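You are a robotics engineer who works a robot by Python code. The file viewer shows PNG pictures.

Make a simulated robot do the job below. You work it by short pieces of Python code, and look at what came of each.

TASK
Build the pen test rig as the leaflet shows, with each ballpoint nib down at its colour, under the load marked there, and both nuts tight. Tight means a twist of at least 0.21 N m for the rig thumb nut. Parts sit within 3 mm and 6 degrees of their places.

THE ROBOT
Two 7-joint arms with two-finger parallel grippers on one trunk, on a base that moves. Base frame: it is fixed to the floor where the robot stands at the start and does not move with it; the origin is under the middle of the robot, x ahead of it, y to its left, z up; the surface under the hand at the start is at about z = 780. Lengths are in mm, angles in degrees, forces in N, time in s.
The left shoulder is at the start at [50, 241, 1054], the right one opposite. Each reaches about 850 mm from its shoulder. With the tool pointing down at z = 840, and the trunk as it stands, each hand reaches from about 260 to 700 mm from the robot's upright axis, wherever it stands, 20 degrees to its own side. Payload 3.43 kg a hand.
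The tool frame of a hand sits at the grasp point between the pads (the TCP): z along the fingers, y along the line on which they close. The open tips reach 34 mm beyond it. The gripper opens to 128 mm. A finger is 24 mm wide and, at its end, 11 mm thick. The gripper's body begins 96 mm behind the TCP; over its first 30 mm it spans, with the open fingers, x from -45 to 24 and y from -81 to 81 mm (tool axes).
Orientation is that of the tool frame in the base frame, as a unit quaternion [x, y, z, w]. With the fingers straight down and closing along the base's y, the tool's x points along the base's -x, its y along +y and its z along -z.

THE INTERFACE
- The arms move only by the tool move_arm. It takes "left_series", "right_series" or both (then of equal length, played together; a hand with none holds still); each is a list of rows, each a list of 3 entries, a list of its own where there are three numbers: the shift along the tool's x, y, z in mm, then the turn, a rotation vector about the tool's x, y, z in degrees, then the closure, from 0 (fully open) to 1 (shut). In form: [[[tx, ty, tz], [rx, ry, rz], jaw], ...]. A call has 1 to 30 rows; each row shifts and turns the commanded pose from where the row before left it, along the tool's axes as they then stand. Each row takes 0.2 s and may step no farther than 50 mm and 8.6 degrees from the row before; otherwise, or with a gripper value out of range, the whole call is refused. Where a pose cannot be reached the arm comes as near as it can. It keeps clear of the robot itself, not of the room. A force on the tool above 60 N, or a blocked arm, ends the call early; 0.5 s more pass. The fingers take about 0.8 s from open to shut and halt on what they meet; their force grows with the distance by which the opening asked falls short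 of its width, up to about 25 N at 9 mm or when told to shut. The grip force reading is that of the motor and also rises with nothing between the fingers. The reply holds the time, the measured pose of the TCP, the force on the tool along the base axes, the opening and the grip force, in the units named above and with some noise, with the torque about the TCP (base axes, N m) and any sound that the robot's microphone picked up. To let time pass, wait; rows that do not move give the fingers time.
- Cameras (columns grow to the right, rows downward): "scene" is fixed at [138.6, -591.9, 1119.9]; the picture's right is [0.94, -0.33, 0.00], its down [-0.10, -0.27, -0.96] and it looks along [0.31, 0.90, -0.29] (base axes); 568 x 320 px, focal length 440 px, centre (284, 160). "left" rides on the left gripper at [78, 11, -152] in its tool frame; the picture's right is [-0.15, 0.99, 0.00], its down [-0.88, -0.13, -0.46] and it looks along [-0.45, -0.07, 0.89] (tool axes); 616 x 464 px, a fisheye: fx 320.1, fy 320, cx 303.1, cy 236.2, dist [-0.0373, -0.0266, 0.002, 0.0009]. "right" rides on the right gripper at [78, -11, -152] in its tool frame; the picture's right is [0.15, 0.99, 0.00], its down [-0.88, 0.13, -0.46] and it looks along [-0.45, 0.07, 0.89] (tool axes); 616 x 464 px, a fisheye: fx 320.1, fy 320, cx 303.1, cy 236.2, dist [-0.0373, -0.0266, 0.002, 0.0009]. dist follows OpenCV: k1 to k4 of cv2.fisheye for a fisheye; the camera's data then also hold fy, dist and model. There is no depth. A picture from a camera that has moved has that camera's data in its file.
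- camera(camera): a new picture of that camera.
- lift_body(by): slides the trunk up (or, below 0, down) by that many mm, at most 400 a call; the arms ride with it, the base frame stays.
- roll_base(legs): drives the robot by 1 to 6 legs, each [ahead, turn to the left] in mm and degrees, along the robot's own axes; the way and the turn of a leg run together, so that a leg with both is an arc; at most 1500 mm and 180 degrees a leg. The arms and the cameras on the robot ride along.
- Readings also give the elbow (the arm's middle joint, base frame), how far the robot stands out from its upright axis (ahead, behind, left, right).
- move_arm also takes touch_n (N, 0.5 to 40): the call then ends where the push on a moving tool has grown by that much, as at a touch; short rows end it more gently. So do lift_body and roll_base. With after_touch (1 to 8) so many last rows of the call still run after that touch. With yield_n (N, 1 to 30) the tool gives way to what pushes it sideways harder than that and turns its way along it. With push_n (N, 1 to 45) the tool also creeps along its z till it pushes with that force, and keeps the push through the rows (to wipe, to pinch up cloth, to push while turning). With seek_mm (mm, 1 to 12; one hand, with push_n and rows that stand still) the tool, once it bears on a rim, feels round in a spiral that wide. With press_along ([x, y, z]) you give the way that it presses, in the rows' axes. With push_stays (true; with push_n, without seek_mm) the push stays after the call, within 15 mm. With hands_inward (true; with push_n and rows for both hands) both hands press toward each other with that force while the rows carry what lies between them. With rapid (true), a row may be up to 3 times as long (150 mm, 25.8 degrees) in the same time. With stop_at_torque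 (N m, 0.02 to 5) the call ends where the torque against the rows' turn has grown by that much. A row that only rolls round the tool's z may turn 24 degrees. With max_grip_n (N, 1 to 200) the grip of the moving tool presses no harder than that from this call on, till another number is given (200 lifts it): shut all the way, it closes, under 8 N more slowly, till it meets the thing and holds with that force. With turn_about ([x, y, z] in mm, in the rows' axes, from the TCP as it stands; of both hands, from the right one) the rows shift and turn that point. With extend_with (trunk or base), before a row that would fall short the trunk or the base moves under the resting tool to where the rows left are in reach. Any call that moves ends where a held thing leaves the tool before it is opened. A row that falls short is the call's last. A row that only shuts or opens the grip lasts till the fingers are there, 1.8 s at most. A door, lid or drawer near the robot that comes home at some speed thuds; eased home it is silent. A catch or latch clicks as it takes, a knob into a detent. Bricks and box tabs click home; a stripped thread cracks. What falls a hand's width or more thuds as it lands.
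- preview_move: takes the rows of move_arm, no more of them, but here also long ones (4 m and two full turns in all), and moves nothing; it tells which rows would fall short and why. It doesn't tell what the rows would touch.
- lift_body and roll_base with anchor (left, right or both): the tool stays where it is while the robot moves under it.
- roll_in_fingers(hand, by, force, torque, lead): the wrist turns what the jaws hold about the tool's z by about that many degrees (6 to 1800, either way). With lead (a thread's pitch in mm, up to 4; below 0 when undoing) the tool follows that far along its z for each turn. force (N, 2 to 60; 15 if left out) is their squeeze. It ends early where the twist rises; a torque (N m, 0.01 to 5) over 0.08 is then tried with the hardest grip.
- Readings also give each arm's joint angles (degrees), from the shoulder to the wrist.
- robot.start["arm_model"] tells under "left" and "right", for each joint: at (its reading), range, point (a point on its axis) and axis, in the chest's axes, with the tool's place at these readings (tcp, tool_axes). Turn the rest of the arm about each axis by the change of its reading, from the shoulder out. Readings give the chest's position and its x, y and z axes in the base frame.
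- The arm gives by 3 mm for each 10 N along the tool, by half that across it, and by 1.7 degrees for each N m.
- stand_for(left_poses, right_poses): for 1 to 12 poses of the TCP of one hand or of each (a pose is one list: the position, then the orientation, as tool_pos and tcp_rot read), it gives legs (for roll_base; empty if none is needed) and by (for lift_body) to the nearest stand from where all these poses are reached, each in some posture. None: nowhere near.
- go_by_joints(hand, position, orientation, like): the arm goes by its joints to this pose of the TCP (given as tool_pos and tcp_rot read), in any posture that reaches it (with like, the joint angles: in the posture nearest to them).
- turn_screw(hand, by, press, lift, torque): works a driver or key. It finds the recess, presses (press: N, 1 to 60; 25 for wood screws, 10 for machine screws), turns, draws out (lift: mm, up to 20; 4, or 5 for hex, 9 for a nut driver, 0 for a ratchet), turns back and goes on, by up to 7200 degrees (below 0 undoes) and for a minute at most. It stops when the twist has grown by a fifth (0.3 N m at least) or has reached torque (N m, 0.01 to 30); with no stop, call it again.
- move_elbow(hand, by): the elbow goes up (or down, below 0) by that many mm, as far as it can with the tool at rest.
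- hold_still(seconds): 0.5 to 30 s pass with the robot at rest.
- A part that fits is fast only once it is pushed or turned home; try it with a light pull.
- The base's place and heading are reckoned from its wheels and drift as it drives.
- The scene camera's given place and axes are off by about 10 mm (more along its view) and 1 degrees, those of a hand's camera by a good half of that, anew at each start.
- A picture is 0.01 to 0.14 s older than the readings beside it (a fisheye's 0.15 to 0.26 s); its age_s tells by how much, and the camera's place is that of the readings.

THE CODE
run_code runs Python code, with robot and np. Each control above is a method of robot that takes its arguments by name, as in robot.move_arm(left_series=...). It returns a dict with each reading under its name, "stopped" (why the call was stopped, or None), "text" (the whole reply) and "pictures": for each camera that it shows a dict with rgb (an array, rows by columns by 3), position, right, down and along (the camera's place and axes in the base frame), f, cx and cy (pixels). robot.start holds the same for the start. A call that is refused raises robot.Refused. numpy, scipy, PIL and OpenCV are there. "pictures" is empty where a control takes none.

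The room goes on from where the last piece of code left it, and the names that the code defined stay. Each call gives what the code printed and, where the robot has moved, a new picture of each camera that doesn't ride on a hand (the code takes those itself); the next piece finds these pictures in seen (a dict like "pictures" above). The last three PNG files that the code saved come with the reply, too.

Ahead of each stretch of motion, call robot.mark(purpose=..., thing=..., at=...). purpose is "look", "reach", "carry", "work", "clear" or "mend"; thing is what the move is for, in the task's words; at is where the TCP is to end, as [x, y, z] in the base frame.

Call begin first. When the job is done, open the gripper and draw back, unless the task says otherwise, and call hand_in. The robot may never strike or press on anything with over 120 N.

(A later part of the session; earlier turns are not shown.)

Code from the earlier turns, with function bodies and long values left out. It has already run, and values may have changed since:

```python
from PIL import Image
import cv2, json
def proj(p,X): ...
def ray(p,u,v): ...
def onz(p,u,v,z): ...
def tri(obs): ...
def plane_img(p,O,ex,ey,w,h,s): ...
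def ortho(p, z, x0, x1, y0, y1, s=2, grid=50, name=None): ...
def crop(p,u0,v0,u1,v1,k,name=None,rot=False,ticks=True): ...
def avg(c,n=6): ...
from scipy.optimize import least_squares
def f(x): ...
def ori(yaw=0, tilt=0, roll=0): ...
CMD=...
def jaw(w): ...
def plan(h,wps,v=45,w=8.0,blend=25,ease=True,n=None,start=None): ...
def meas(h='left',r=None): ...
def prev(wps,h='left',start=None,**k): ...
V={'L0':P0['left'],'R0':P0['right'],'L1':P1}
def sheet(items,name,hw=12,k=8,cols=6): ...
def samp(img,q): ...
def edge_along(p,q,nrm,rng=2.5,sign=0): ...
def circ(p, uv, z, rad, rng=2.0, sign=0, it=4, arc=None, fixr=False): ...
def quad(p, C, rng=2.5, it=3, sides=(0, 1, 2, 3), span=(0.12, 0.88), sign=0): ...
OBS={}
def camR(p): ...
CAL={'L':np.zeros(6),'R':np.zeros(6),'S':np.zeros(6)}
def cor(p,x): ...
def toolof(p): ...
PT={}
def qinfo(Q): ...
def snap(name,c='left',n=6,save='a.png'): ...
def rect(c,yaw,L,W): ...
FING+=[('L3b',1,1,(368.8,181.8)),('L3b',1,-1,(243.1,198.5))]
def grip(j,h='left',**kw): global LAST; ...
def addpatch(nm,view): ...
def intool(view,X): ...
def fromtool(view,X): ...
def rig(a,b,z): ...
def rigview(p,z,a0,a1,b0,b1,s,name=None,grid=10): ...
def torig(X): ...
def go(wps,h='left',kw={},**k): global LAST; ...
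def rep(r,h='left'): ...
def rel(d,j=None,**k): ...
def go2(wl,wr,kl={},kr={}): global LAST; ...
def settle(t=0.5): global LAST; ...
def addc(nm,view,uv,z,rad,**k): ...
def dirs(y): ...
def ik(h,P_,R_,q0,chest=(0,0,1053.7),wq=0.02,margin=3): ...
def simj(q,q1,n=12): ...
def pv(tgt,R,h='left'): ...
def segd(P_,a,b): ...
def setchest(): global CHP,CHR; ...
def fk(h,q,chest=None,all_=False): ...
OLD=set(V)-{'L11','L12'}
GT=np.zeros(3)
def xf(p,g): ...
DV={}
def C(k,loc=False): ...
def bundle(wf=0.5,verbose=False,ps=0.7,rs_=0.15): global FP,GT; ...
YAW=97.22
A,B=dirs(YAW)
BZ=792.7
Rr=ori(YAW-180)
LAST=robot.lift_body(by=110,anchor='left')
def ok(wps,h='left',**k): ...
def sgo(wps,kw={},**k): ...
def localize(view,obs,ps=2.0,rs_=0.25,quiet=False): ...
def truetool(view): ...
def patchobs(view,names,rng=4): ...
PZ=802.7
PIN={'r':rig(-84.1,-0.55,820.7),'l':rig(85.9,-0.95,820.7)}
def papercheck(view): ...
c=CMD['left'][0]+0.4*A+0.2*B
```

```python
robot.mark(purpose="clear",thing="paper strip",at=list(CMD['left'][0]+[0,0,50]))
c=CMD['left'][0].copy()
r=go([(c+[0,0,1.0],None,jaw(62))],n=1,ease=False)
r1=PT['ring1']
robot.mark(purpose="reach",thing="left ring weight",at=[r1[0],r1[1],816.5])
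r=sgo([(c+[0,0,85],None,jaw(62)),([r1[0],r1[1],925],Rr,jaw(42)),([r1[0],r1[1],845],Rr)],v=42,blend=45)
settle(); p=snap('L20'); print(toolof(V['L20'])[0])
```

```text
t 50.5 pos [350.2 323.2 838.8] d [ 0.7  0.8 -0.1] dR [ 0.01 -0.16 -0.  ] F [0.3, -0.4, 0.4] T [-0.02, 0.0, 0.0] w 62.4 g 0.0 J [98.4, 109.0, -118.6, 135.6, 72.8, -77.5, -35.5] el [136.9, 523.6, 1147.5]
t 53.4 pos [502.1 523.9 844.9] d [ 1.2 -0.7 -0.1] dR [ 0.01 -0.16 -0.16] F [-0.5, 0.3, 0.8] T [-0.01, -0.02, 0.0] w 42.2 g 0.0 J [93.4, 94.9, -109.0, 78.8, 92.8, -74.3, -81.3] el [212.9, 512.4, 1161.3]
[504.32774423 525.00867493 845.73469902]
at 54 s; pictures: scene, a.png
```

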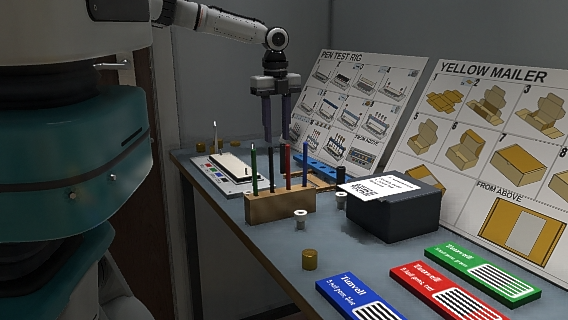

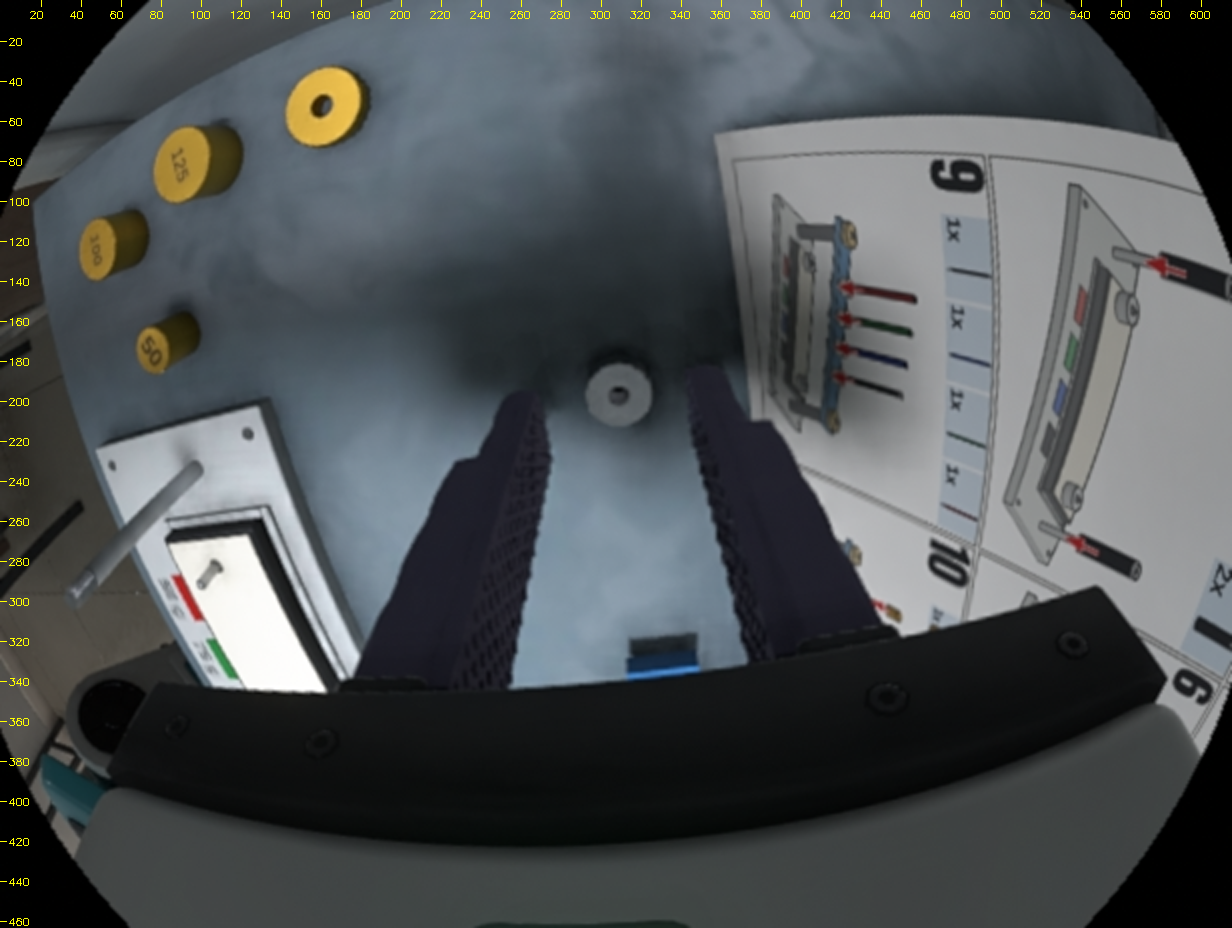

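```python
def findc(view,uv,z,rad,loc=False,**k):
    p=C(view,loc); q_,r_,e_=circ(p,uv if uv is not None else None,z,rad,**k); X=onz(p,*q_,z); print('circle',q_.round(1),'r',round(r_,2),'e',round(e_,2),X.round(2),'tool',intool(view,onz(C(view),*q_,z)).round(2)); return X,q_
X,q_=findc('L20',(309.2,196.3),792,11.2); OBS['ring1']['L20']=q_
addc('nut1','L20',(160.5,52.3),790.3,4,sign=1); addc('w125','L20',(91,81),804,14)
addc('w100','L20',(48.5,124),804,13); addc('w100','L0',(406.3,81.3),804,13); addc('w50','L20',(75,175),804,9.5); addc('w50','L0',(374.3,102.5),804,9.5)
t,R=toolof(V['L20']); d=X-t; d[2]=0; print(d)
assert np.linalg.norm(d)<6
c=CMD['left'][0]+d; c[2]=816.3
r=go([(c+[0,0,10],None,jaw(34)),(c,None)],v=15,blend=5)
r=grip(1.0)
p=snap('L21',save=None); crop(p,250,150,370,250,8,'a.png')
X,q_=findc('L21',proj(p,np.r_[toolof(V['L21'])[0][:2],792]),792,11.2,rng=3)
```

```text
circle [309.1 197.3] r 10.96 e 0.15 [505.36 524.06 792.  ] tool [-1.17  0.49 53.74]
nut1 L20 [160.42  52.56] r 4.17 e 0.06 [410.1 631.2 790.3]
w125 L20 [89.77 81.82] r 13.95 e 0.12 [357. 623. 804.]
w100 L20 [ 47.9  124.27] r 12.63 e 0.18 [305.1 602.4 804. ]
w100 L0 [406.56  81.48] r 12.61 e 0.15 [300.9 603.2 804. ]
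w50 L20 [ 75.69 174.94] r 9.14 e 0.22 [331.  556.2 804. ]
w50 L0 [374.56 102.38] r 9.32 e 0.14 [326.8 557.2 804. ]
[ 1.03344225 -0.95027201  0.        ]
t 54.9 pos [502.7 523.4 815.8] d [ 0.8 -0.2 -0.5] dR [ 0.1  -0.24 -0.  ] F [0.7, 0.3, 0.2] T [-0.01, 0.03, 0.0] w 33.9 g 0.1 J [90.2, 92.8, -111.9, 76.9, 95.1, -68.6, -81.7] el [221.5, 511.2, 1157.5]
t 55.7 pos [502.6 523.5 815.8] d [ 0.7 -0.1 -0.5] dR [ 0.1  -0.24 -0.  ] F [-0.1, -0.5, 0.1] T [0.03, 0.0, -0.02] w 20.7 g 25.4 J [90.2, 92.8, -112.0, 76.9, 95.1, -68.6, -81.8] el [221.5, 511.2, 1157.5]
circle [308.1 213.2] r 10.87 e 0.23 [504.11 524.77 792.  ] tool [-0.05 -0.07 24.46]
at 56 s; pictures: scene, a.png
```

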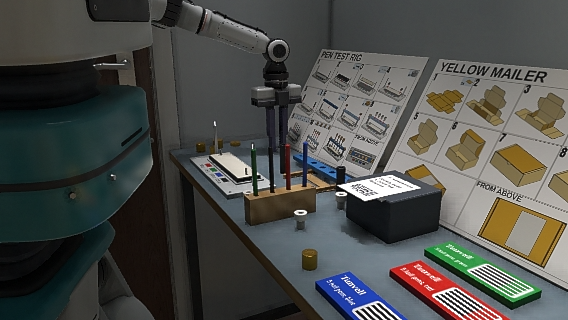

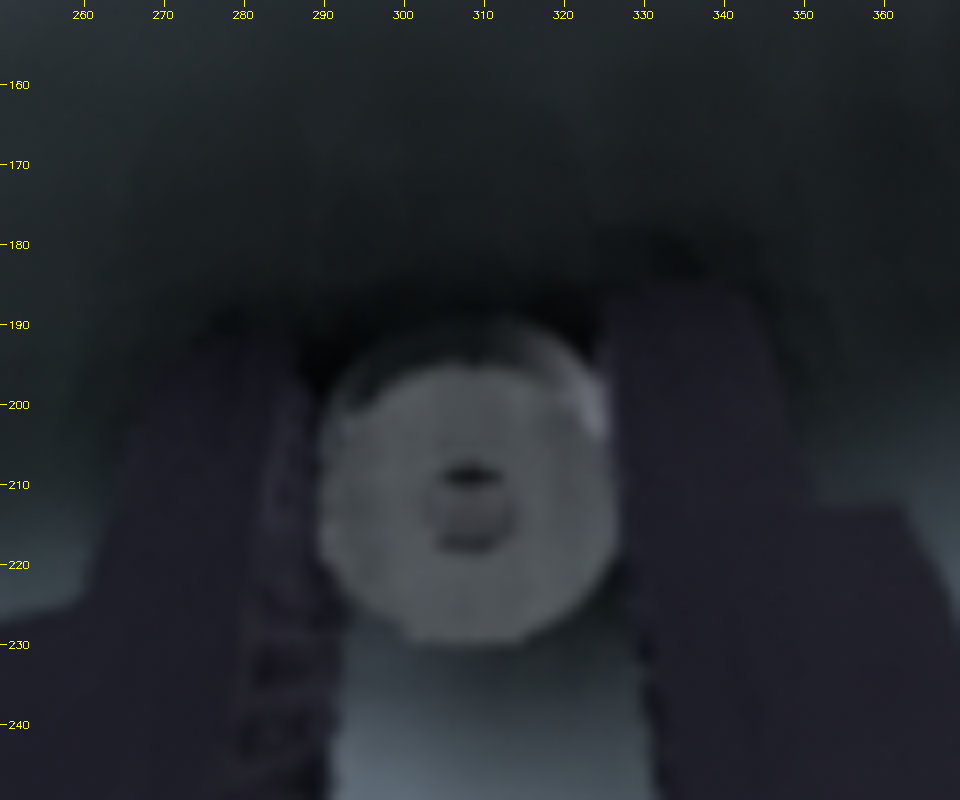

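```python
def fingermask(view,q,held=None):
    # True where image points are free of the gripper
    p=cor(V[view],CAL['L']); t,R=toolof(V[view]); w=V[view]['w']/2+0.5
    m=np.zeros((464,616),np.uint8)
    for s in (1,-1):
        pts=np.array([[x,s*(w+y),z] for x in np.linspace(-13.5,13.5,3) for y,z in [(-1,35),(12,35),(14,0),(21,-2),(24,-50),(26,-96),(-1,-96),(-1,-30)]])
        cv2.fillConvexPoly(m,cv2.convexHull(proj(p,t+R.apply(pts)).astype(np.int32)),1)
    if held is not None: cv2.fillConvexPoly(m,cv2.convexHull(proj(p,t+R.apply(held)).astype(np.int32)),1)
    cv2.fillPoly(m,[np.array([(0,335),(80,337),(200,341),(300,333),(400,320),(480,303),(550,288),(616,280),(616,464),(0,464)])],1)
    m=cv2.dilate(m,np.ones((7,7),np.uint8))
    u=np.round(q).astype(int); ok_=(u[:,0]>4)&(u[:,0]<611)&(u[:,1]>4)&(u[:,1]<459)&(np.hypot(q[:,0]-303,q[:,1]-236)<305)
    ok_[ok_]=m[u[ok_,1],u[ok_,0]]==0; return ok_
def cyl(r,z0,z1): return np.array([[r*np.cos(a),r*np.sin(a),z] for a in np.linspace(0,6.283,16) for z in (z0,z1)])
def rectsamples(Q,sign,step=2.5,trim=2):
    X=[];N=[]
    for i in range(4):
        a,b=Q[i],Q[(i+1)%4]; L=np.linalg.norm(b-a); d=(b-a)/L; n=np.array([d[1],-d[0],0]); n*=np.sign(n@(a-Q.mean(0)))
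        for s in np.arange(trim,L-trim+.01,step): X.append(a+d*s); N.append(n*sign)
    return np.array(X),np.array(N)   # N points to the brighter side
def rigmodel():
    M=[rectsamples(rect(rig(a,-42.57,BZ),YAW,27.8,12.85),1,2) for a in (60.05,20.05,-19.95,-59.95)]
    M.append(rectsamples(rect(rig(0,BASEB,BZ),YAW,290.3,110.3),-1,5,4))
    return np.vstack([m[0] for m in M]),np.vstack([m[1] for m in M])
BASEB=-11.5
def edgeloc(view,held=None,model=None,save=None,occl=None):
    X,N=model or rigmodel(); DV[view]=np.zeros(6); p=C(view,True); q=proj(p,X); k=fingermask(view,q,held)
    if occl is not None: k&=occl(p,X)
    X,N=X[k],N[k]; gray=cv2.GaussianBlur(p['rgb'].astype(np.float32).mean(2),(0,0),0.8); best=[]
    for dx in np.arange(-7,7.1,.7):
        for dy in np.arange(-7,7.1,.7):
            Y=X+[dx,dy,0]; a=samp(gray,proj(p,Y+N*.9)); b=samp(gray,proj(p,Y-N*.9)); best.append((np.clip((a-b)/(a+b+20),-.05,.15).sum(),dx,dy))
    _,dx,dy=max(best); DV[view]=np.r_[camR(p).T@[-dx,-dy,0],0,0,0]
    for rng in (2.5,1.75,1.5):
        p=C(view,True); q=proj(p,X); Tn=proj(p,X+.1*np.stack([-N[:,1],N[:,0],0*N[:,0]],1))-q; n=np.stack([Tn[:,1],-Tn[:,0]],1); n/=np.linalg.norm(n,axis=1)[:,None]
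        n*=np.sign(((proj(p,X+.1*N)-q)*n).sum(1))[:,None]; e_,g=edge_along(p,q,n,rng,1); k=g>7
        def f(d):
            DV[view]=d; return np.r_[((proj(C(view,True),X[k])-e_[k])*n[k]).sum(1)/0.5,d[:3]/2.5,d[3:]/0.2]
        s_=least_squares(f,DV[view],loss='cauchy',f_scale=1.5); DV[view]=s_.x
    t,R=truetool(view); res=s_.fun[:-6]*.5
    print('loc',view,'n',k.sum(),'med',np.median(np.abs(res)).round(2),'dv',s_.x.round(2),'tool in rig',torig(t),'tilt',np.degrees(np.array([R.apply([0,0,1])@A,R.apply([0,0,1])@B])).round(2))
    if save:
        im=cv2.resize(p['rgb'],None,fx=2,fy=2,interpolation=cv2.INTER_CUBIC)
        for u,r_ in zip(e_[k],res): cv2.circle(im,(int(round(u[0]*2+.5)),int(round(u[1]*2+.5))),1,(0,255,0) if abs(r_)<.7 else (255,0,0),-1)
        Image.fromarray(im).save(save)
    return t,R
for v in ['L9','L18','L19','L20']: edgeloc(v)
RING=np.array([-0.6,-0.05,35.7])
T=rig(85.9+0.6,-0.95,861)
robot.mark(purpose="carry",thing="left ring weight",at=list(rig(86.5,-0.95,839)))
c=CMD['left'][0].copy()
r=sgo([(c+[0,0,75],None),(T+[8,3,32],Rr),(T,Rr)],v=38,blend=35)
settle(); snap('L22',save=None); t,R=edgeloc('L22',held=cyl(12,24,36),save='a.png'); print('ring bottom',torig(t+R.apply(RING)))
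```

```text
loc L9 n 238 med 0.17 dv [ 0.93  3.58 -2.66  0.21 -0.2   0.06] tool in rig [-19.41   5.62 985.35] tilt [-0.2   0.24]
loc L18 n 178 med 0.13 dv [-2.35  1.98 -0.85  0.27  0.17  0.11] tool in rig [-5.426e+01 -8.400e-01  8.584e+02] tilt [0.32 0.53]
loc L19 n 172 med 0.13 dv [-3.39  2.4  -1.81  0.25  0.13  0.04] tool in rig [-5.4350e+01 -3.8000e-01  8.3975e+02] tilt [0.33 0.45]
loc L20 n 96 med 0.07 dv [-3.35 -0.02  0.17  0.08 -0.15 -0.01] tool in rig [126.88 175.61 845.45] tilt [0.2  0.32]
t 58.0 pos [331.5 463.2 862.4] d [1.  0.2 1.4] dR [ 0.02 -0.32 -0.16] F [0.2, 0.5, 0.0] T [0.01, 0.02, -0.02] w 20.7 g 24.7 J [99.4, 128.5, -107.6, 122.1, 79.5, -84.2, -69.9] el [32.4, 512.1, 1130.0]
loc L22 n 51 med 0.12 dv [-1.72  0.08 -1.45 -0.03 -0.01 -0.06] tool in rig [ 87.27  -2.14 863.47] tilt [0.11 0.29]
ring bottom [ 86.74  -2.01 827.77]
at 58 s; pictures: scene, a.png
```

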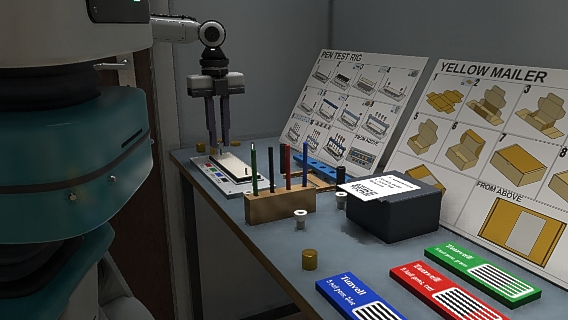

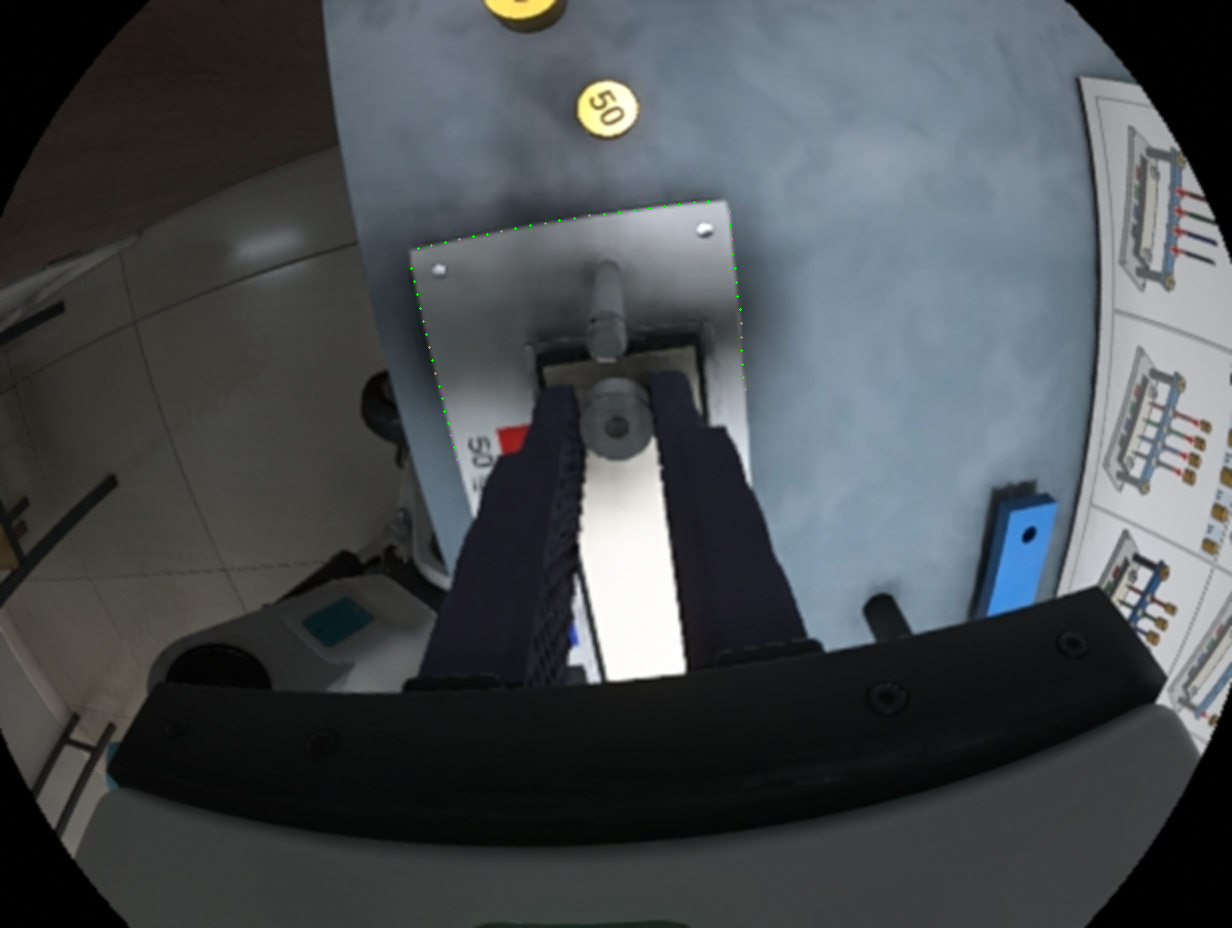

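```python
import inspect
def vnum(v): return int(''.join(ch for ch in v if ch.isdigit()))
def bundle(wf=0.5,verbose=False):
    global FP,GT
    names=[n_ for n_ in OBS if len(OBS[n_])>=2]
    allv=sorted({v for n_ in names for v in OBS[n_]}); views=[v for v in allv if v[0]!='S']
    X0=np.array([PT[n_] if n_ in PT else tri([(C(v,True),*q) for v,q in OBS[n_].items()])[0] for n_ in names])
    idx={v:[i for i,n_ in enumerate(names) if v in OBS[n_]] for v in allv}; Q={v:np.array([OBS[names[i]][v] for i in idx[v]]) for v in allv}
    nv=len(views); FT={v:toolof(V[v]) for v,*_ in FING}
    SG=np.array([[2.5]*3+[.2]*3 if (v[0]=='L' and vnum(v)>=13) else [.7]*3+[.15]*3 for v in views])
    def unpack(x): return {'L':x[:6],'R':x[6:12],'S':x[12:18]},x[18:21],x[21:24],x[24:24+6*nv].reshape(-1,6),x[24+6*nv:].reshape(-1,3)
    def f(x,det=False):
        cal,fp,g,dv,X=unpack(x); r=[];D={}
        for v in allv:
            c_=cor(V[v],cal[v[0]]+(dv[views.index(v)] if v in views else 0))
            if v in OLD or v[0]=='S': c_=xf(c_,g)
            e_=proj(c_,X[idx[v]])-Q[v]; r.append(e_.ravel()/0.3)
            if det:
                for i,ee in zip(idx[v],e_): D[names[i],v]=ee
        cs={v:cor(V[v],cal['L']) for v in FT}
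        for v,sx,sy,q in FING:
            t,R=FT[v]; e_=proj(cs[v],t+R.apply([sx*(12+fp[0]),sy*(V[v]['w']/2+fp[1]),34+fp[2]]))-q; r.append(e_/wf)
        for c_,sp,sr in [('L',5,.6),('R',5,.6),('S',10,1)]: r+=[cal[c_][:3]/sp,cal[c_][3:]/sr]
        r+=[fp/[1,1,.7],g/[5,5,1],(dv/SG).ravel()]
        return D if det else np.concatenate(r)
    s_=least_squares(f,np.r_[CAL['L'],CAL['R'],CAL['S'],0,0,0,GT,np.concatenate([DV.get(v,np.zeros(6)) for v in views]),X0.ravel()],loss='soft_l1',f_scale=2,max_nfev=10)
    cal,FP,GT,dv,X=unpack(s_.x); CAL.update(cal); D=f(s_.x,True); DV.update(dict(zip(views,dv)))
    print({k:v.round(2).tolist() for k,v in CAL.items()},'fp',FP.round(2),'GT',GT.round(2))
    for n_,Xi in zip(names,X): PT[n_]=Xi
    print({n_:PT[n_].round(1).tolist() for n_ in names})
    print('bad',{k:v.round(1).tolist() for k,v in D.items() if np.abs(v).max()>0.6})
    if verbose: print({v:d.round(2).tolist() for v,d in zip(views,dv)})
for k in ['red','green','blue']: OBS[k].pop('L19',None)
for k,rad in [('bh1',4.5),('sp1',4.5)]: addc(k,'L18',None,PT[k][2],rad,sign=1,rng=3.5)
OBS['sc3']={'L20':np.array([123.6,216.4]),'L0':proj(C('L0',True),rig(135,34,BZ))}; OBS.pop('sc3')
OBS['sc1']['L20']=np.array([55.8,232.6])
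bundle(verbose=True)
print({k:torig(PT[k]).tolist() for k in ['stud1','stud2','red','green','blue','black','sc1','sc2']})
Qb=rect(rig(0,BASEB,BZ),YAW,290,110)
for v in ['L0','L2','L3b','L4','L5','L9','L10','L11','L17','L18','L20']:
    p=C(v,True); X,N=rectsamples(Qb,-1,4,4); q=proj(p,X); k=fingermask(v,q); X,N,q=X[k],N[k],q[k]
    Tn=proj(p,X+.1*np.stack([-N[:,1],N[:,0],0*N[:,0]],1))-q; n=np.stack([Tn[:,1],-Tn[:,0]],1); n/=np.linalg.norm(n,axis=1)[:,None]; n*=np.sign(((proj(p,X+.1*N)-q)*n).sum(1))[:,None]
    e_,g=edge_along(p,q,n,3,1); W=torig(np.array([onz(p,*u,BZ) for u in e_])); out=[]
    for nm,dv_,ax in [('+a',-A,0),('-a',A,0),('+b',-B,1),('-b',B,1)]:
        kk=(N@dv_>.9)&(g>7); out.append((nm,int(kk.sum()),round(float(np.median(W[kk,ax])),2) if kk.sum() else None))
    print(v,out)
```

```text
bh1 L18 [531.38 114.12] r 4.38 e 0.08 [522.1 395.4 801.9]
sp1 L18 [494.67 193.42] r 4.42 e 0.13 [458.4 344.3 850.1]
{'L': [-0.8, 2.01, 9.75, 0.08, -0.52, -0.35], 'R': [0.2, 0.3, 9.44, 0.4, 0.13, -0.44], 'S': [-4.57, 3.52, 0.07, -0.32, 0.17, 0.7]} fp [-0.46  1.09 -0.32] GT [-2.06  1.62  0.26]
{'ring1': [501.0, 524.5, 792.0], 'nut1': [406.0, 631.5, 790.2], 'bh1': [519.3, 395.1, 802.0], 'bh6': [551.2, 147.3, 801.1], 'w125': [353.1, 623.3, 804.1], 'sc1': [268.7, 504.0, 792.6], 'stud1': [326.5, 501.4, 886.4], 'red': [292.4, 431.6, 792.7], 'green': [297.4, 391.9, 792.6], 'blue': [302.5, 352.2, 792.7], 'pin1': [428.9, 576.7, 805.3], 'pin2': [446.6, 406.0, 805.4], 'pc1': [455.2, 593.3, 790.0], 'black': [307.6, 312.5, 792.6], 'sp1': [455.7, 344.3, 850.3], 'sp2': [505.6, 143.7, 849.0], 'sc2': [393.0, 247.9, 792.7], 'stud2': [358.5, 253.2, 886.3], 'nut2': [422.2, 194.0, 790.6], 'ph2': [461.0, -104.0, 780.8], 'ph1': [438.8, 64.9, 781.5], 'w75': [352.9, -67.7, 802.5], 'bu4': [386.3,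 54.4, 809.3], 'bu3': [489.0, 106.9, 809.1], 'bu1': [327.7, 180.3, 810.2], 'bu2': [381.1, 166.3, 810.1], 'lab1': [448.1, 41.8, 854.9], 'lab2': [458.7, -34.3, 853.6], 'pr2': [494.7, -49.9, 852.0], 'pg': [321.3, 109.0, 913.6], 'pk': [353.0, 112.6, 913.2], 'pr': [384.9, 114.5, 913.9], 'pb': [420.7, 118.9, 913.2], 'ring2': [536.4, 108.8, 791.2], 'w100': [301.3, 602.7, 804.2], 'w50': [327.2, 556.7, 804.3]}
bad {('w75', 'R2'): [-0.6, 0.3], ('lab1', 'S2'): [0.9, -0.1]}
{'L0': [-0.0, 0.18, 0.1, -0.06, -0.04, -0.02], 'L1': [-0.61, -0.13, -0.79, 0.25, -0.04, -0.06], 'L10': [0.06, 0.56, -0.33, -0.11, -0.01, -0.03], 'L11': [-0.03, 0.21, -0.23, -0.18, 0.02, 0.03], 'L12': [-0.24, -0.05, 0.0, 0.04, -0.06, -0.07], 'L13': [-0.4, -0.03, -0.13, -0.0, -0.29, 0.1], 'L17': [-1.24, 1.22, -0.06, -0.11, 0.07, -0.13], 'L18': [-1.97, 0.98, 0.51, 0.18, -0.03, -0.07], 'L2': [-0.04, -0.17, -0.62, 0.05, 0.07, 0.08], 'L20': [-3.64, -0.04, 0.3, 0.05, -0.16, -0.03], 'L3b': [-0.13, 0.26, 0.19, -0.03, -0.02, 0.03], 'L4': [-0.55, 0.13, 0.03, -0.05, -0.03, -0.11], 'L5': [0.05, -0.07, 0.2, -0.04, -0.07, 0.06], 'L9': [0.73, 2.79, -1.42, 0.11, -0.04, 0.01], 'R0': [-0.19, -0.25, 0.8, -0.04, 0.01, -0.03], 'R2': [0.17, 0.26, -0.62, 0.07, -0.0, -0.0]}
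{'stud1': [125.1, -0.07, 886.43], 'stud2': [-125.16, 0.44, 886.28], 'red': [60.12, -42.69, 792.7], 'green': [20.12, -42.67, 792.64], 'blue': [-19.88, -42.63, 792.66], 'black': [-59.92, -42.55, 792.64], 'sc1': [134.91, -57.13, 792.65], 'sc2': [-134.71, 34.08, 792.74]}
L0 [('+a', 26, 144.7), ('-a', 26, -144.55), ('+b', 71, 42.67), ('-b', 71, -66.59)]
L2 [('+a', 13, 144.5), ('-a', 0, None), ('+b', 41, 43.08), ('-b', 45, -66.36)]
L3b [('+a', 12, 144.4), ('-a', 0, None), ('+b', 27, 43.02), ('-b', 35, -66.27)]
L4 [('+a', 11, 144.17), ('-a', 0, None), ('+b', 29, 43.02), ('-b', 44, -66.25)]
L5 [('+a', 0, None), ('-a', 0, None), ('+b', 45, 42.55), ('-b', 32, -66.53)]
L9 [('+a', 24, 144.57), ('-a', 26, -144.74), ('+b', 71, 42.64), ('-b', 39, -66.7)]
L10 [('+a', 2, 144.45), ('-a', 26, -144.44), ('+b', 71, 42.65), ('-b', 55, -66.53)]
L11 [('+a', 25, 143.99), ('-a', 26, -144.81), ('+b', 39, 42.82), ('-b', 71, -66.72)]
L17 [('+a', 0, None), ('-a', 19, -144.07), ('+b', 31, 42.48), ('-b', 39, -66.51)]
L18 [('+a', 0, None), ('-a', 19, -143.85), ('+b', 30, 42.5), ('-b', 39, -66.7)]
L20 [('+a', 26, 145.18), ('-a', 0, None), ('+b', 21, 43.55), ('-b', 30, -66.38)]
at 58 s; pictures: none, as the robot has not moved
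```

```python
BASEB=-11.9
def rigmodel():
    M=[rectsamples(rect(rig(a,-42.63,BZ),YAW,27.8,12.85),1,2) for a in (60.1,20.1,-19.9,-59.9)]
    M.append(rectsamples(rect(rig(0,BASEB,BZ),YAW,288.8,109.25),-1,5,4))
    return np.vstack([m[0] for m in M]),np.vstack([m[1] for m in M])
for v in ['L18','L19']: edgeloc(v)
t,R=edgeloc('L22',held=cyl(12,24,36)); print('ring bottom',torig(t+R.apply(RING)))
p=C('L22',True)
for z in [25,26,27]:
    zz=(t+R.apply([0,0,z]))[2]; q_,r_,e_=circ(p,(308.1,213.2),zz,11); print(z,r_,R.inv().apply(onz(p,*q_,zz)-t).round(2))
a=rigview(p,PZ+.5,70,135,-35,35,10,grid=5); b=rigview(p,886,105,145,-35,35,10,grid=5); Image.fromarray(np.hstack([b,a])).save('a.png')
```

```text
loc L18 n 178 med 0.11 dv [-2.28  0.57  0.03  0.01  0.06  0.02] tool in rig [-54.05  -1.04 857.3 ] tilt [0.08 0.35]
loc L19 n 172 med 0.1 dv [-3.53  1.07 -1.03 -0.02  0.06 -0.03] tool in rig [-5.4160e+01 -7.0000e-01  8.3879e+02] tilt [0.07 0.32]
loc L22 n 50 med 0.11 dv [-2.14  0.14  0.47 -0.05 -0.01 -0.07] tool in rig [ 86.37  -2.68 861.8 ] tilt [0.09 0.28]
ring bottom [ 85.82  -2.55 826.1 ]
25 10.627025458040936 [-0.13 -0.2  25.  ]
26 10.692028778905852 [-0.54 -0.26 26.  ]
27 10.748704272499808 [-0.97 -0.32 27.  ]
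at 58 s; pictures: a.png
```

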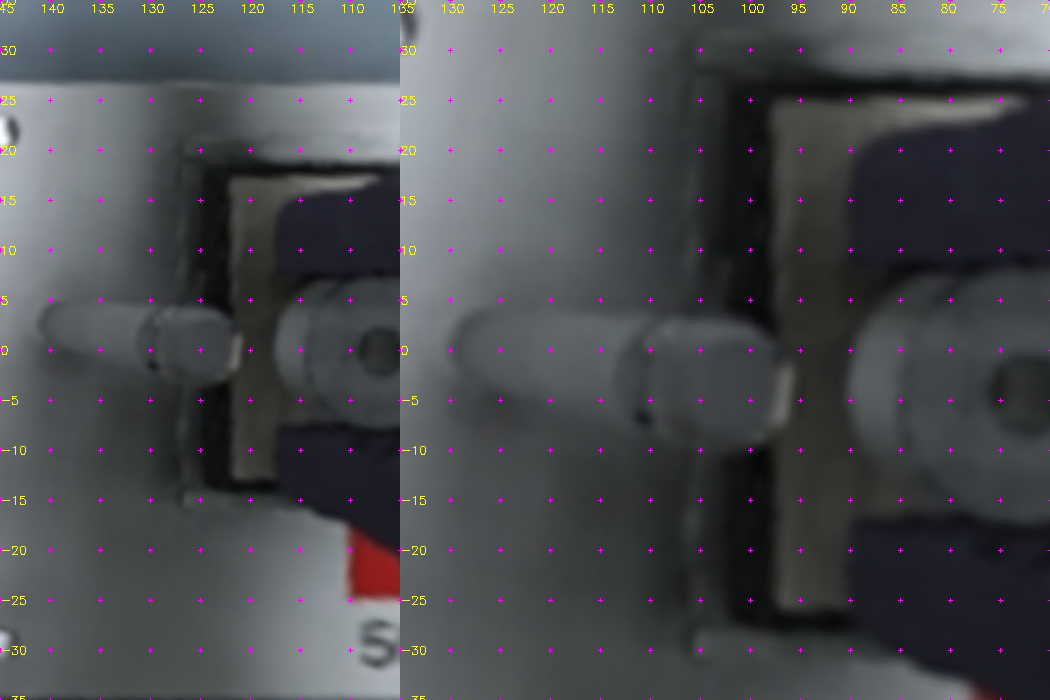

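```python
NV=[23]
def look(held=None,save=None,**k):
    v='L%d'%NV[0]; NV[0]+=1; settle(); snap(v,save=None); t,R=edgeloc(v,held=held,save=save,**k); return v,t,R
def err(t,R,off,tgt):
    X=t+R.apply(off); e_=np.r_[(np.asarray(tgt)-X)[:2],0]; print('  part at',torig(X),'err a,b',round(e_@A,2),round(e_@B,2)); return e_,X
def down(dz,e_=0,touch=3,v=4):
    c=CMD['left'][0]+e_
    return go([(c-[0,0,min(2,dz/2)],None),(c-[0,0,dz],None)],v=v,blend=0,ease=False,kw=dict(touch_n=touch))
RING=np.array([-0.5,-0.2,35.7]); PIN['l']=rig(85.6,-0.75,820.7); PIN['r']=rig(-84.4,-0.5,820.7)
e_,X=err(t,R,RING,PIN['l'])
r=rel(e_-[0,0,3.5],n=3,ease=False)
v,t,R=look(cyl(12,24,36)); e_,X=err(t,R,RING,PIN['l'])
if np.linalg.norm(e_)<1.0:
    r=down(X[2]-803.3+3,e_*.7)
    v,t,R=look(cyl(12,24,36),save='a.png'); e_,X=err(t,R,RING,PIN['l'])
```

```text
part at [ 85.92  -2.71 826.1 ] err a,b -0.32 1.96
t 59.5 pos [333.3 462.7 860. ] d [ 0.8 -0.2  2.5] dR [ 0.1  -0.24 -0.  ] F [-0.1, 0.6, 0.0] T [-0.01, 0.01, -0.01] w 20.7 g 25.2 J [99.4, 127.8, -108.3, 121.5, 79.3, -83.6, -69.6] el [37.9, 511.0, 1129.4]
loc L23 n 51 med 0.1 dv [-1.5   1.03  0.74 -0.03 -0.02 -0.02] tool in rig [8.5990e+01 3.9000e-01 8.5835e+02] tilt [0.11 0.3 ]
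  part at [8.5560e+01 3.7000e-01 8.2265e+02] err a,b 0.04 -1.12
at 60 s; pictures: scene
```

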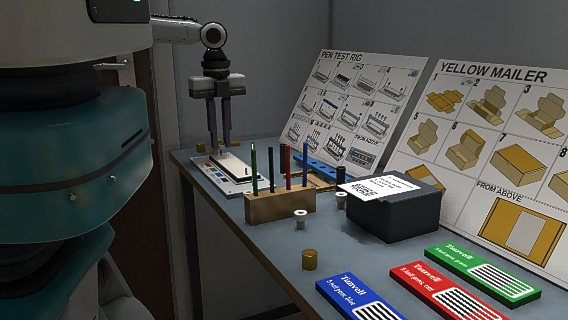

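```python
r=down(X[2]-803.3+3,e_*.7)
v,t,R=look(cyl(12,24,36),save='a.png'); e_,X=err(t,R,RING,PIN['l'])
crop(V[v],250,150,370,250,8,'b.png');
```

```text
t 60.9 pos [331.5 462.2 856.7] d [-0.8 -0.7  0.2] dR [ 0.1  -0.24 -0.  ] F [-0.2, 0.0, -0.9] T [0.02, 0.0, 0.0] w 20.7 g 25.5 J [99.0, 127.8, -108.6, 121.6, 79.1, -83.0, -69.5] el [36.8, 510.2, 1128.5]
  | stopped in row 2 (left hand): the force on the tool changed by as much as was asked; the commanded pose now lies on the row's line, as far along as the tool got
loc L24 n 50 med 0.1 dv [-3.29  1.31  0.76 -0.04 -0.02 -0.07] tool in rig [ 8.5850e+01 -4.3000e-01  8.5646e+02] tilt [0.02 0.31]
  part at [ 8.5360e+01 -4.4000e-01  8.2076e+02] err a,b 0.24 -0.31
at 61 s; pictures: scene, a.png, b.png
```

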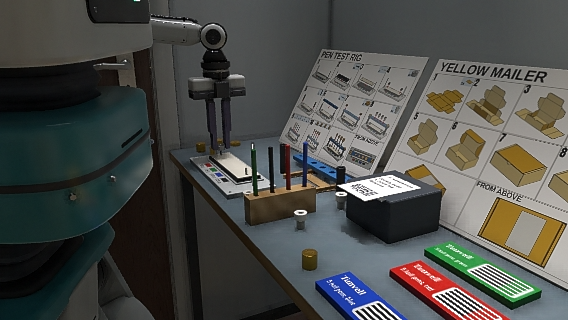

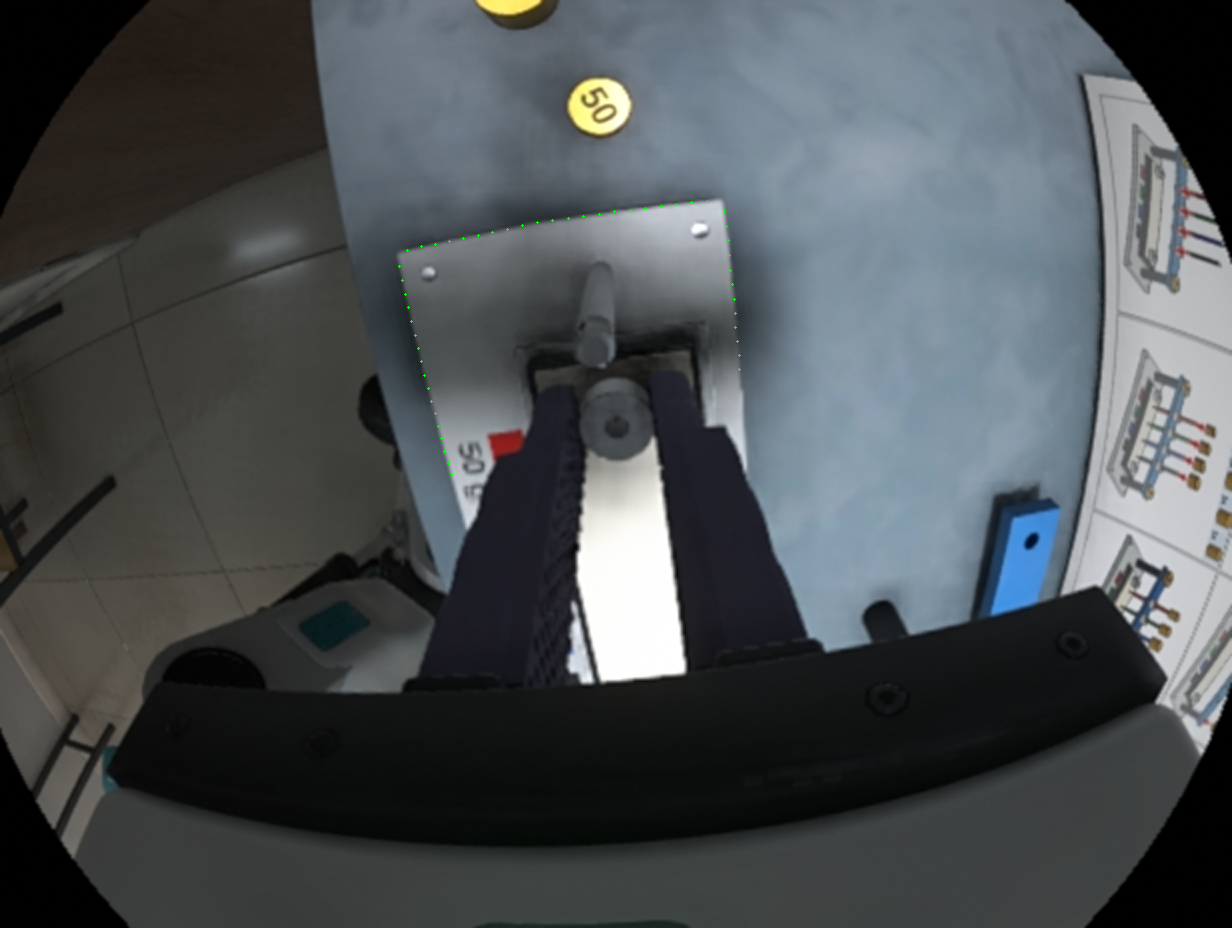

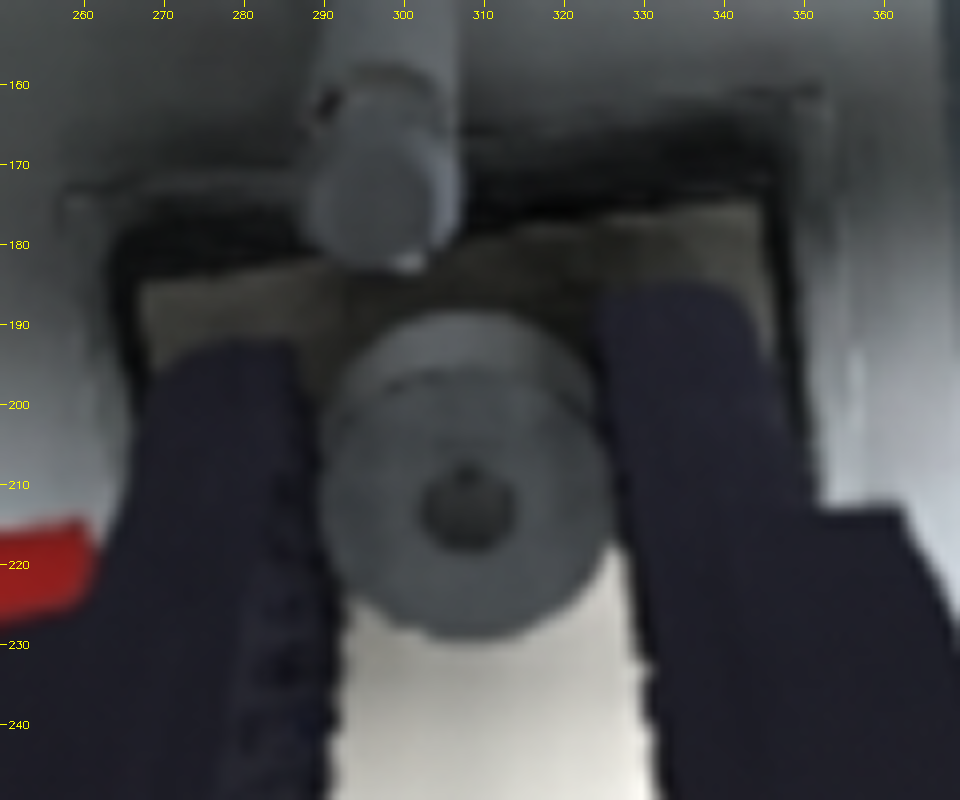

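```python
def seek(mm=2.5,push=8,n=2):
    global LAST
    j=CMD['left'][2]; p0,_=meas()
    LAST=robot.move_arm(left_series=[[[0,0,0],[0,0,0],j]]*n,push_n=push,seek_mm=mm)
    p1,_=meas(); CMD['left'][0]=CMD['left'][0]+(p1-p0); rep(LAST); return LAST
robot.mark(purpose="work",thing="left ring weight",at=list(rig(86,-0.7,839)))
r=seek(2.5,8)
v,t,R=look(cyl(12,24,36)); e_,X=err(t,R,RING,PIN['l'])
crop(V[v],250,150,370,250,8,'b.png');
```

```text
t 69.6 pos [334.2 459.3 841.1] d [-0.7 -0.8 -0. ] dR [ 1.07 -0.18  0.07] F [-0.1, 1.7, 0.3] T [0.06, 0.04, 0.01] w 20.7 g 25.1 J [96.6, 126.1, -110.8, 121.6, 77.4, -79.2, -67.1] el [47.1, 515.5, 1137.3]
  | the left tool went since the first touch: [1.3, -2.4, -0.4]
  | stopped in row 2 (left hand): it sank and bears again, or is held from two sides; the commanded pose is now the measured one
loc L25 n 50 med 0.1 dv [-3.77  2.16  1.02 -0.02 -0.08  0.06] tool in rig [8.3020e+01 5.4000e-01 8.4168e+02] tilt [1.15 0.35]
  part at [8.3240e+01 5.7000e-01 8.0598e+02] err a,b 2.36 -1.32
at 70 s; pictures: scene, b.png
```

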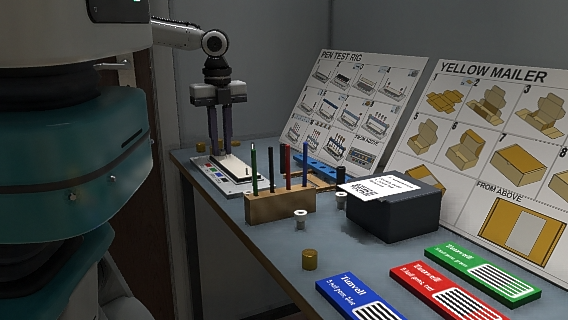

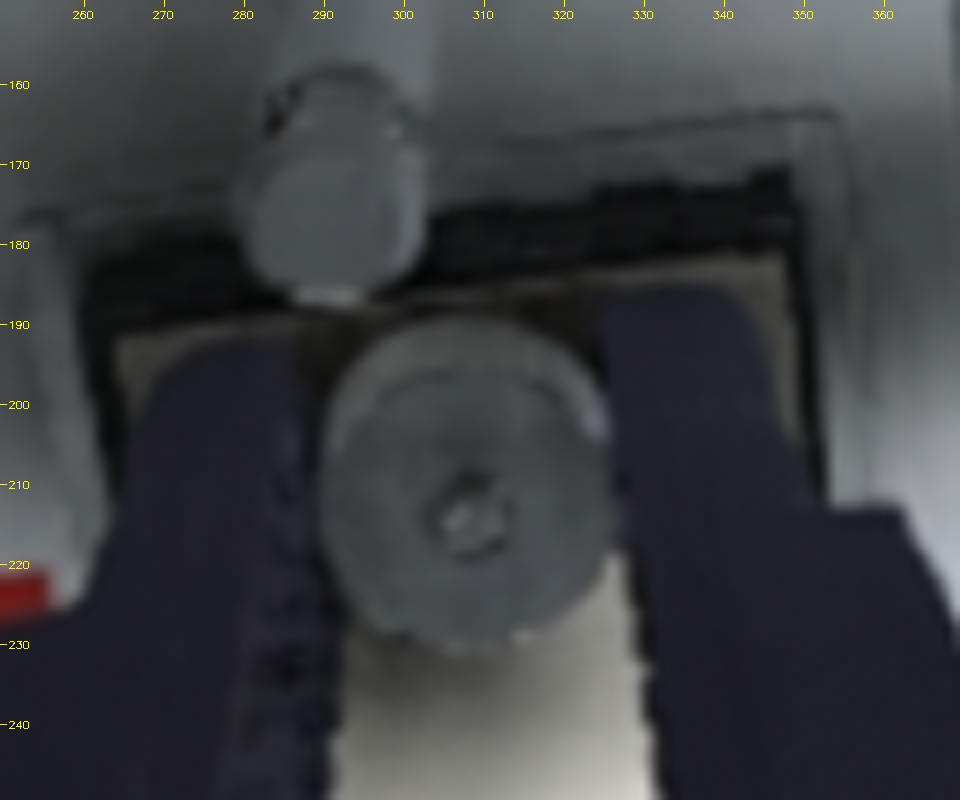

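```python
def sync():
    CMD['left'][0],CMD['left'][1]=meas()
sync()
def release(w,thing,up=40):
    robot.mark(purpose="clear",thing=thing,at=list(CMD['left'][0]+[0,0,up]))
    return grip(jaw(w))
release(36,"left ring weight")
r2=PT['ring2']; c=CMD['left'][0].copy()
robot.mark(purpose="reach",thing="right ring weight",at=[r2[0],r2[1],816])
r=sgo([(c+[0,0,75],Rr),([440,330,935],Rr),([r2[0]-1,r2[1],935],Rr,jaw(36)),([r2[0]-1,r2[1],850],Rr)],v=45,blend=40)
def hover(save='a.png'):
    v='L%d'%NV[0]; NV[0]+=1; settle(); snap(v,save=save); print(v,toolof(V[v])[0].round(1)); return v
v=hover()
```

```text
t 70.8 pos [334.6 458.9 841.3] d [ 0.3 -0.4  0.2] dR [0. 0. 0.] F [0.1, 0.4, 0.0] T [-0.03, 0.03, -0.01] w 35.4 g 0.1 J [96.6, 126.0, -110.8, 121.6, 77.4, -79.2, -67.1] el [45.4, 510.2, 1138.9]
t 74.2 pos [536.5 109.2 850.3] d [1.1 0.4 0.3] dR [-0.08 -0.09 -0.  ] F [0.2, -1.1, 0.0] T [0.03, -0.02, 0.01] w 35.4 g 0.1 J [87.3, 50.7, -100.7, 97.0, 86.6, -77.5, -17.8] el [393.3, 364.7, 1152.9]
L26 [536.3 110.3 851.1]
at 75 s; pictures: scene, a.png
```

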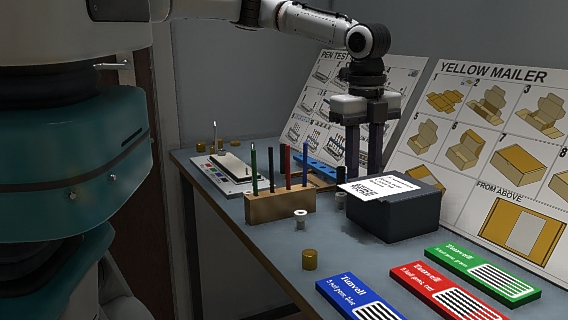

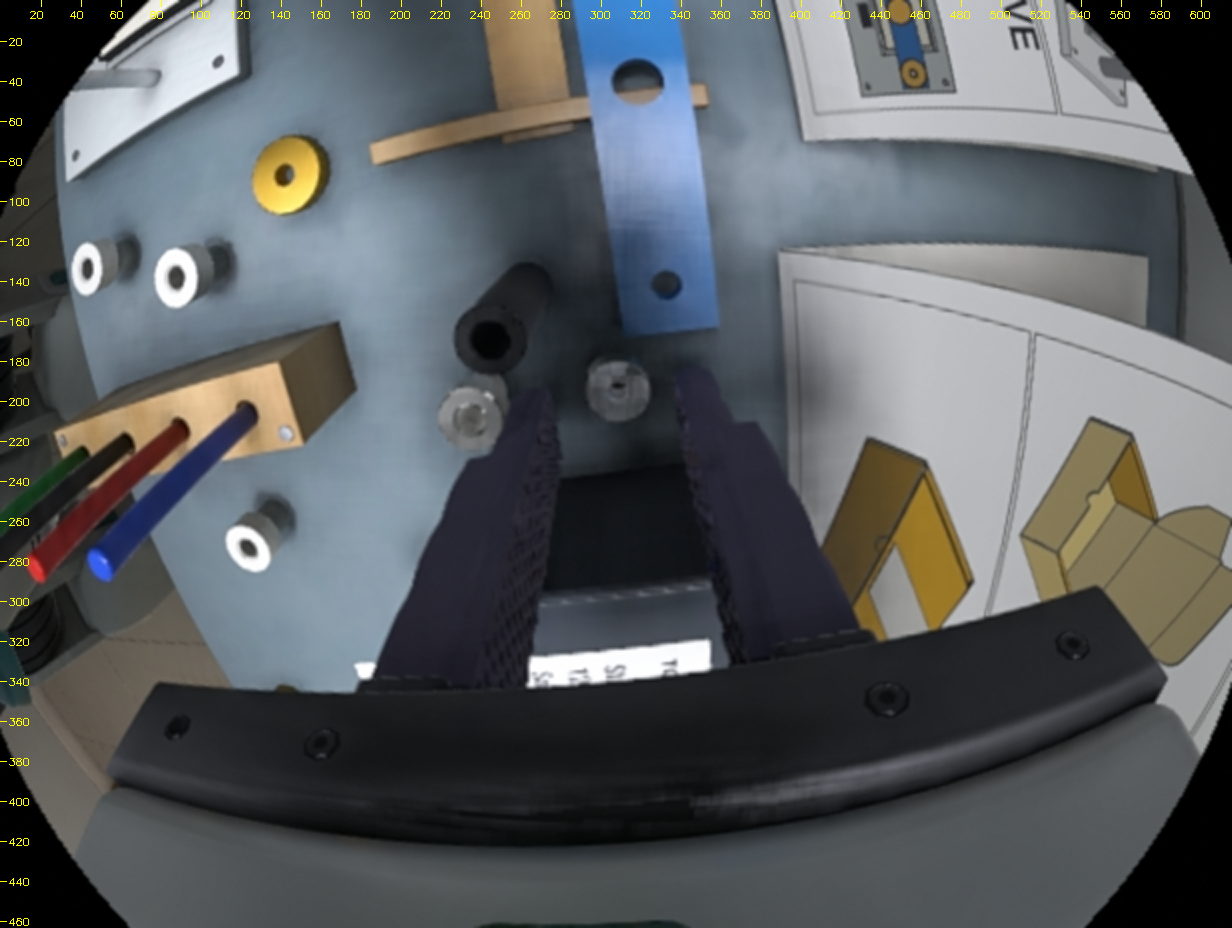

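```python
def pick(v,uv,ztop,rad,zg,w,maxd=6,**k):
    X,q_=findc(v,uv,ztop,rad,**k); t,R=toolof(V[v]); d=X-t; d[2]=0; print('offset',d.round(1)); assert np.linalg.norm(d)<maxd
    c=CMD['left'][0]+d; dz=CMD['left'][0][2]-zg; c[2]=zg
    go([(c+[0,0,dz*.45],None,jaw(w)),(c,None)],v=15,blend=5); return grip(1.0)
def inhand(ztool,rad,uv=None,save='b.png',**k):
    v='L%d'%NV[0]; NV[0]+=1; p=snap(v,save=None); t,R=toolof(V[v]); X=t+R.apply([0,0,ztool])
    q_,r_,e_=circ(p,uv if uv is not None else proj(p,X),X[2],rad,**k); o=R.inv().apply(onz(p,*q_,X[2])-t); print(v,'in hand',o.round(2),'r',round(r_,2),'e',round(e_,2),q_.round(1),'tool',t.round(1))
    if save: crop(p,250,150,370,270,7,save)
    return o
r=pick(v,(308.8,193.5),791,11,816.3,33)
o=inhand(25.7,11,rng=3); RING=np.array([o[0],o[1],35.7])
assert 19<LAST['left_grip_width']<23
robot.mark(purpose="carry",thing="right ring weight",at=list(rig(-84.5,-0.5,841)))
c=CMD['left'][0].copy(); T=rig(-84.4,-0.5,900)
r=sgo([(c+[0,0,115],None),(T+[25,0,32],Rr),(T,Rr)],v=42,blend=35)
v,t,R=look(cyl(12,24,36),save='a.png'); e_,X=err(t,R,RING,PIN['r'])
p=C(v,True); Image.fromarray(np.vstack([rigview(p,818.5,-105,-55,-15,15,16,grid=5),rigview(p,805,-105,-55,-15,15,16,grid=5)])).save('c.png')
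```

```text
circle [308.8 195.3] r 10.88 e 0.21 [536.8  108.47 791.  ] tool [-1.86  0.19 60.09]
offset [ 0.5 -1.8  0. ]
t 75.9 pos [537.  107.4 818.4] d [1.1 0.4 2.1] dR [-0.08 -0.09  0.07] F [-0.1, -0.2, -0.6] T [-0.02, 0.02, 0.01] w 32.8 g 0.0 J [83.5, 49.4, -101.5, 94.9, 84.1, -74.0, -17.9] el [394.2, 357.3, 1136.5]
t 76.7 pos [537.1 107.5 818.4] d [1.2 0.5 2.1] dR [-0.08 -0.09  0.07] F [0.5, 0.0, -0.2] T [-0.04, -0.02, -0.01] w 20.7 g 25.1 J [83.5, 49.4, -101.5, 94.9, 84.1, -74.0, -17.9] el [394.2, 357.3, 1136.5]
L27 in hand [-1.10e-01  1.00e-02  2.57e+01] r 11.0 e 0.27 [308.3 212.7] tool [537.  107.8 817. ]
t 79.5 pos [354.7 292.4 901.2] d [ 2.3 -1.1  1.2] dR [-0.16 -0.01  0.07] F [0.2, 0.9, -0.7] T [-0.02, 0.01, -0.01] w 20.7 g 24.9 J [95.7, 104.8, -101.9, 140.0, 84.1, -87.0, -29.2] el [158.9, 522.1, 1154.2]
loc L28 n 204 med 0.12 dv [-1.93  1.52 -0.28  0.01  0.01  0.01] tool in rig [-8.428e+01 -5.000e-02  9.018e+02] tilt [0.05 0.13]
  part at [-8.435e+01  4.000e-02  8.661e+02] err a,b -0.05 -0.54
at 80 s; pictures: scene, b.png, a.png, c.png
```

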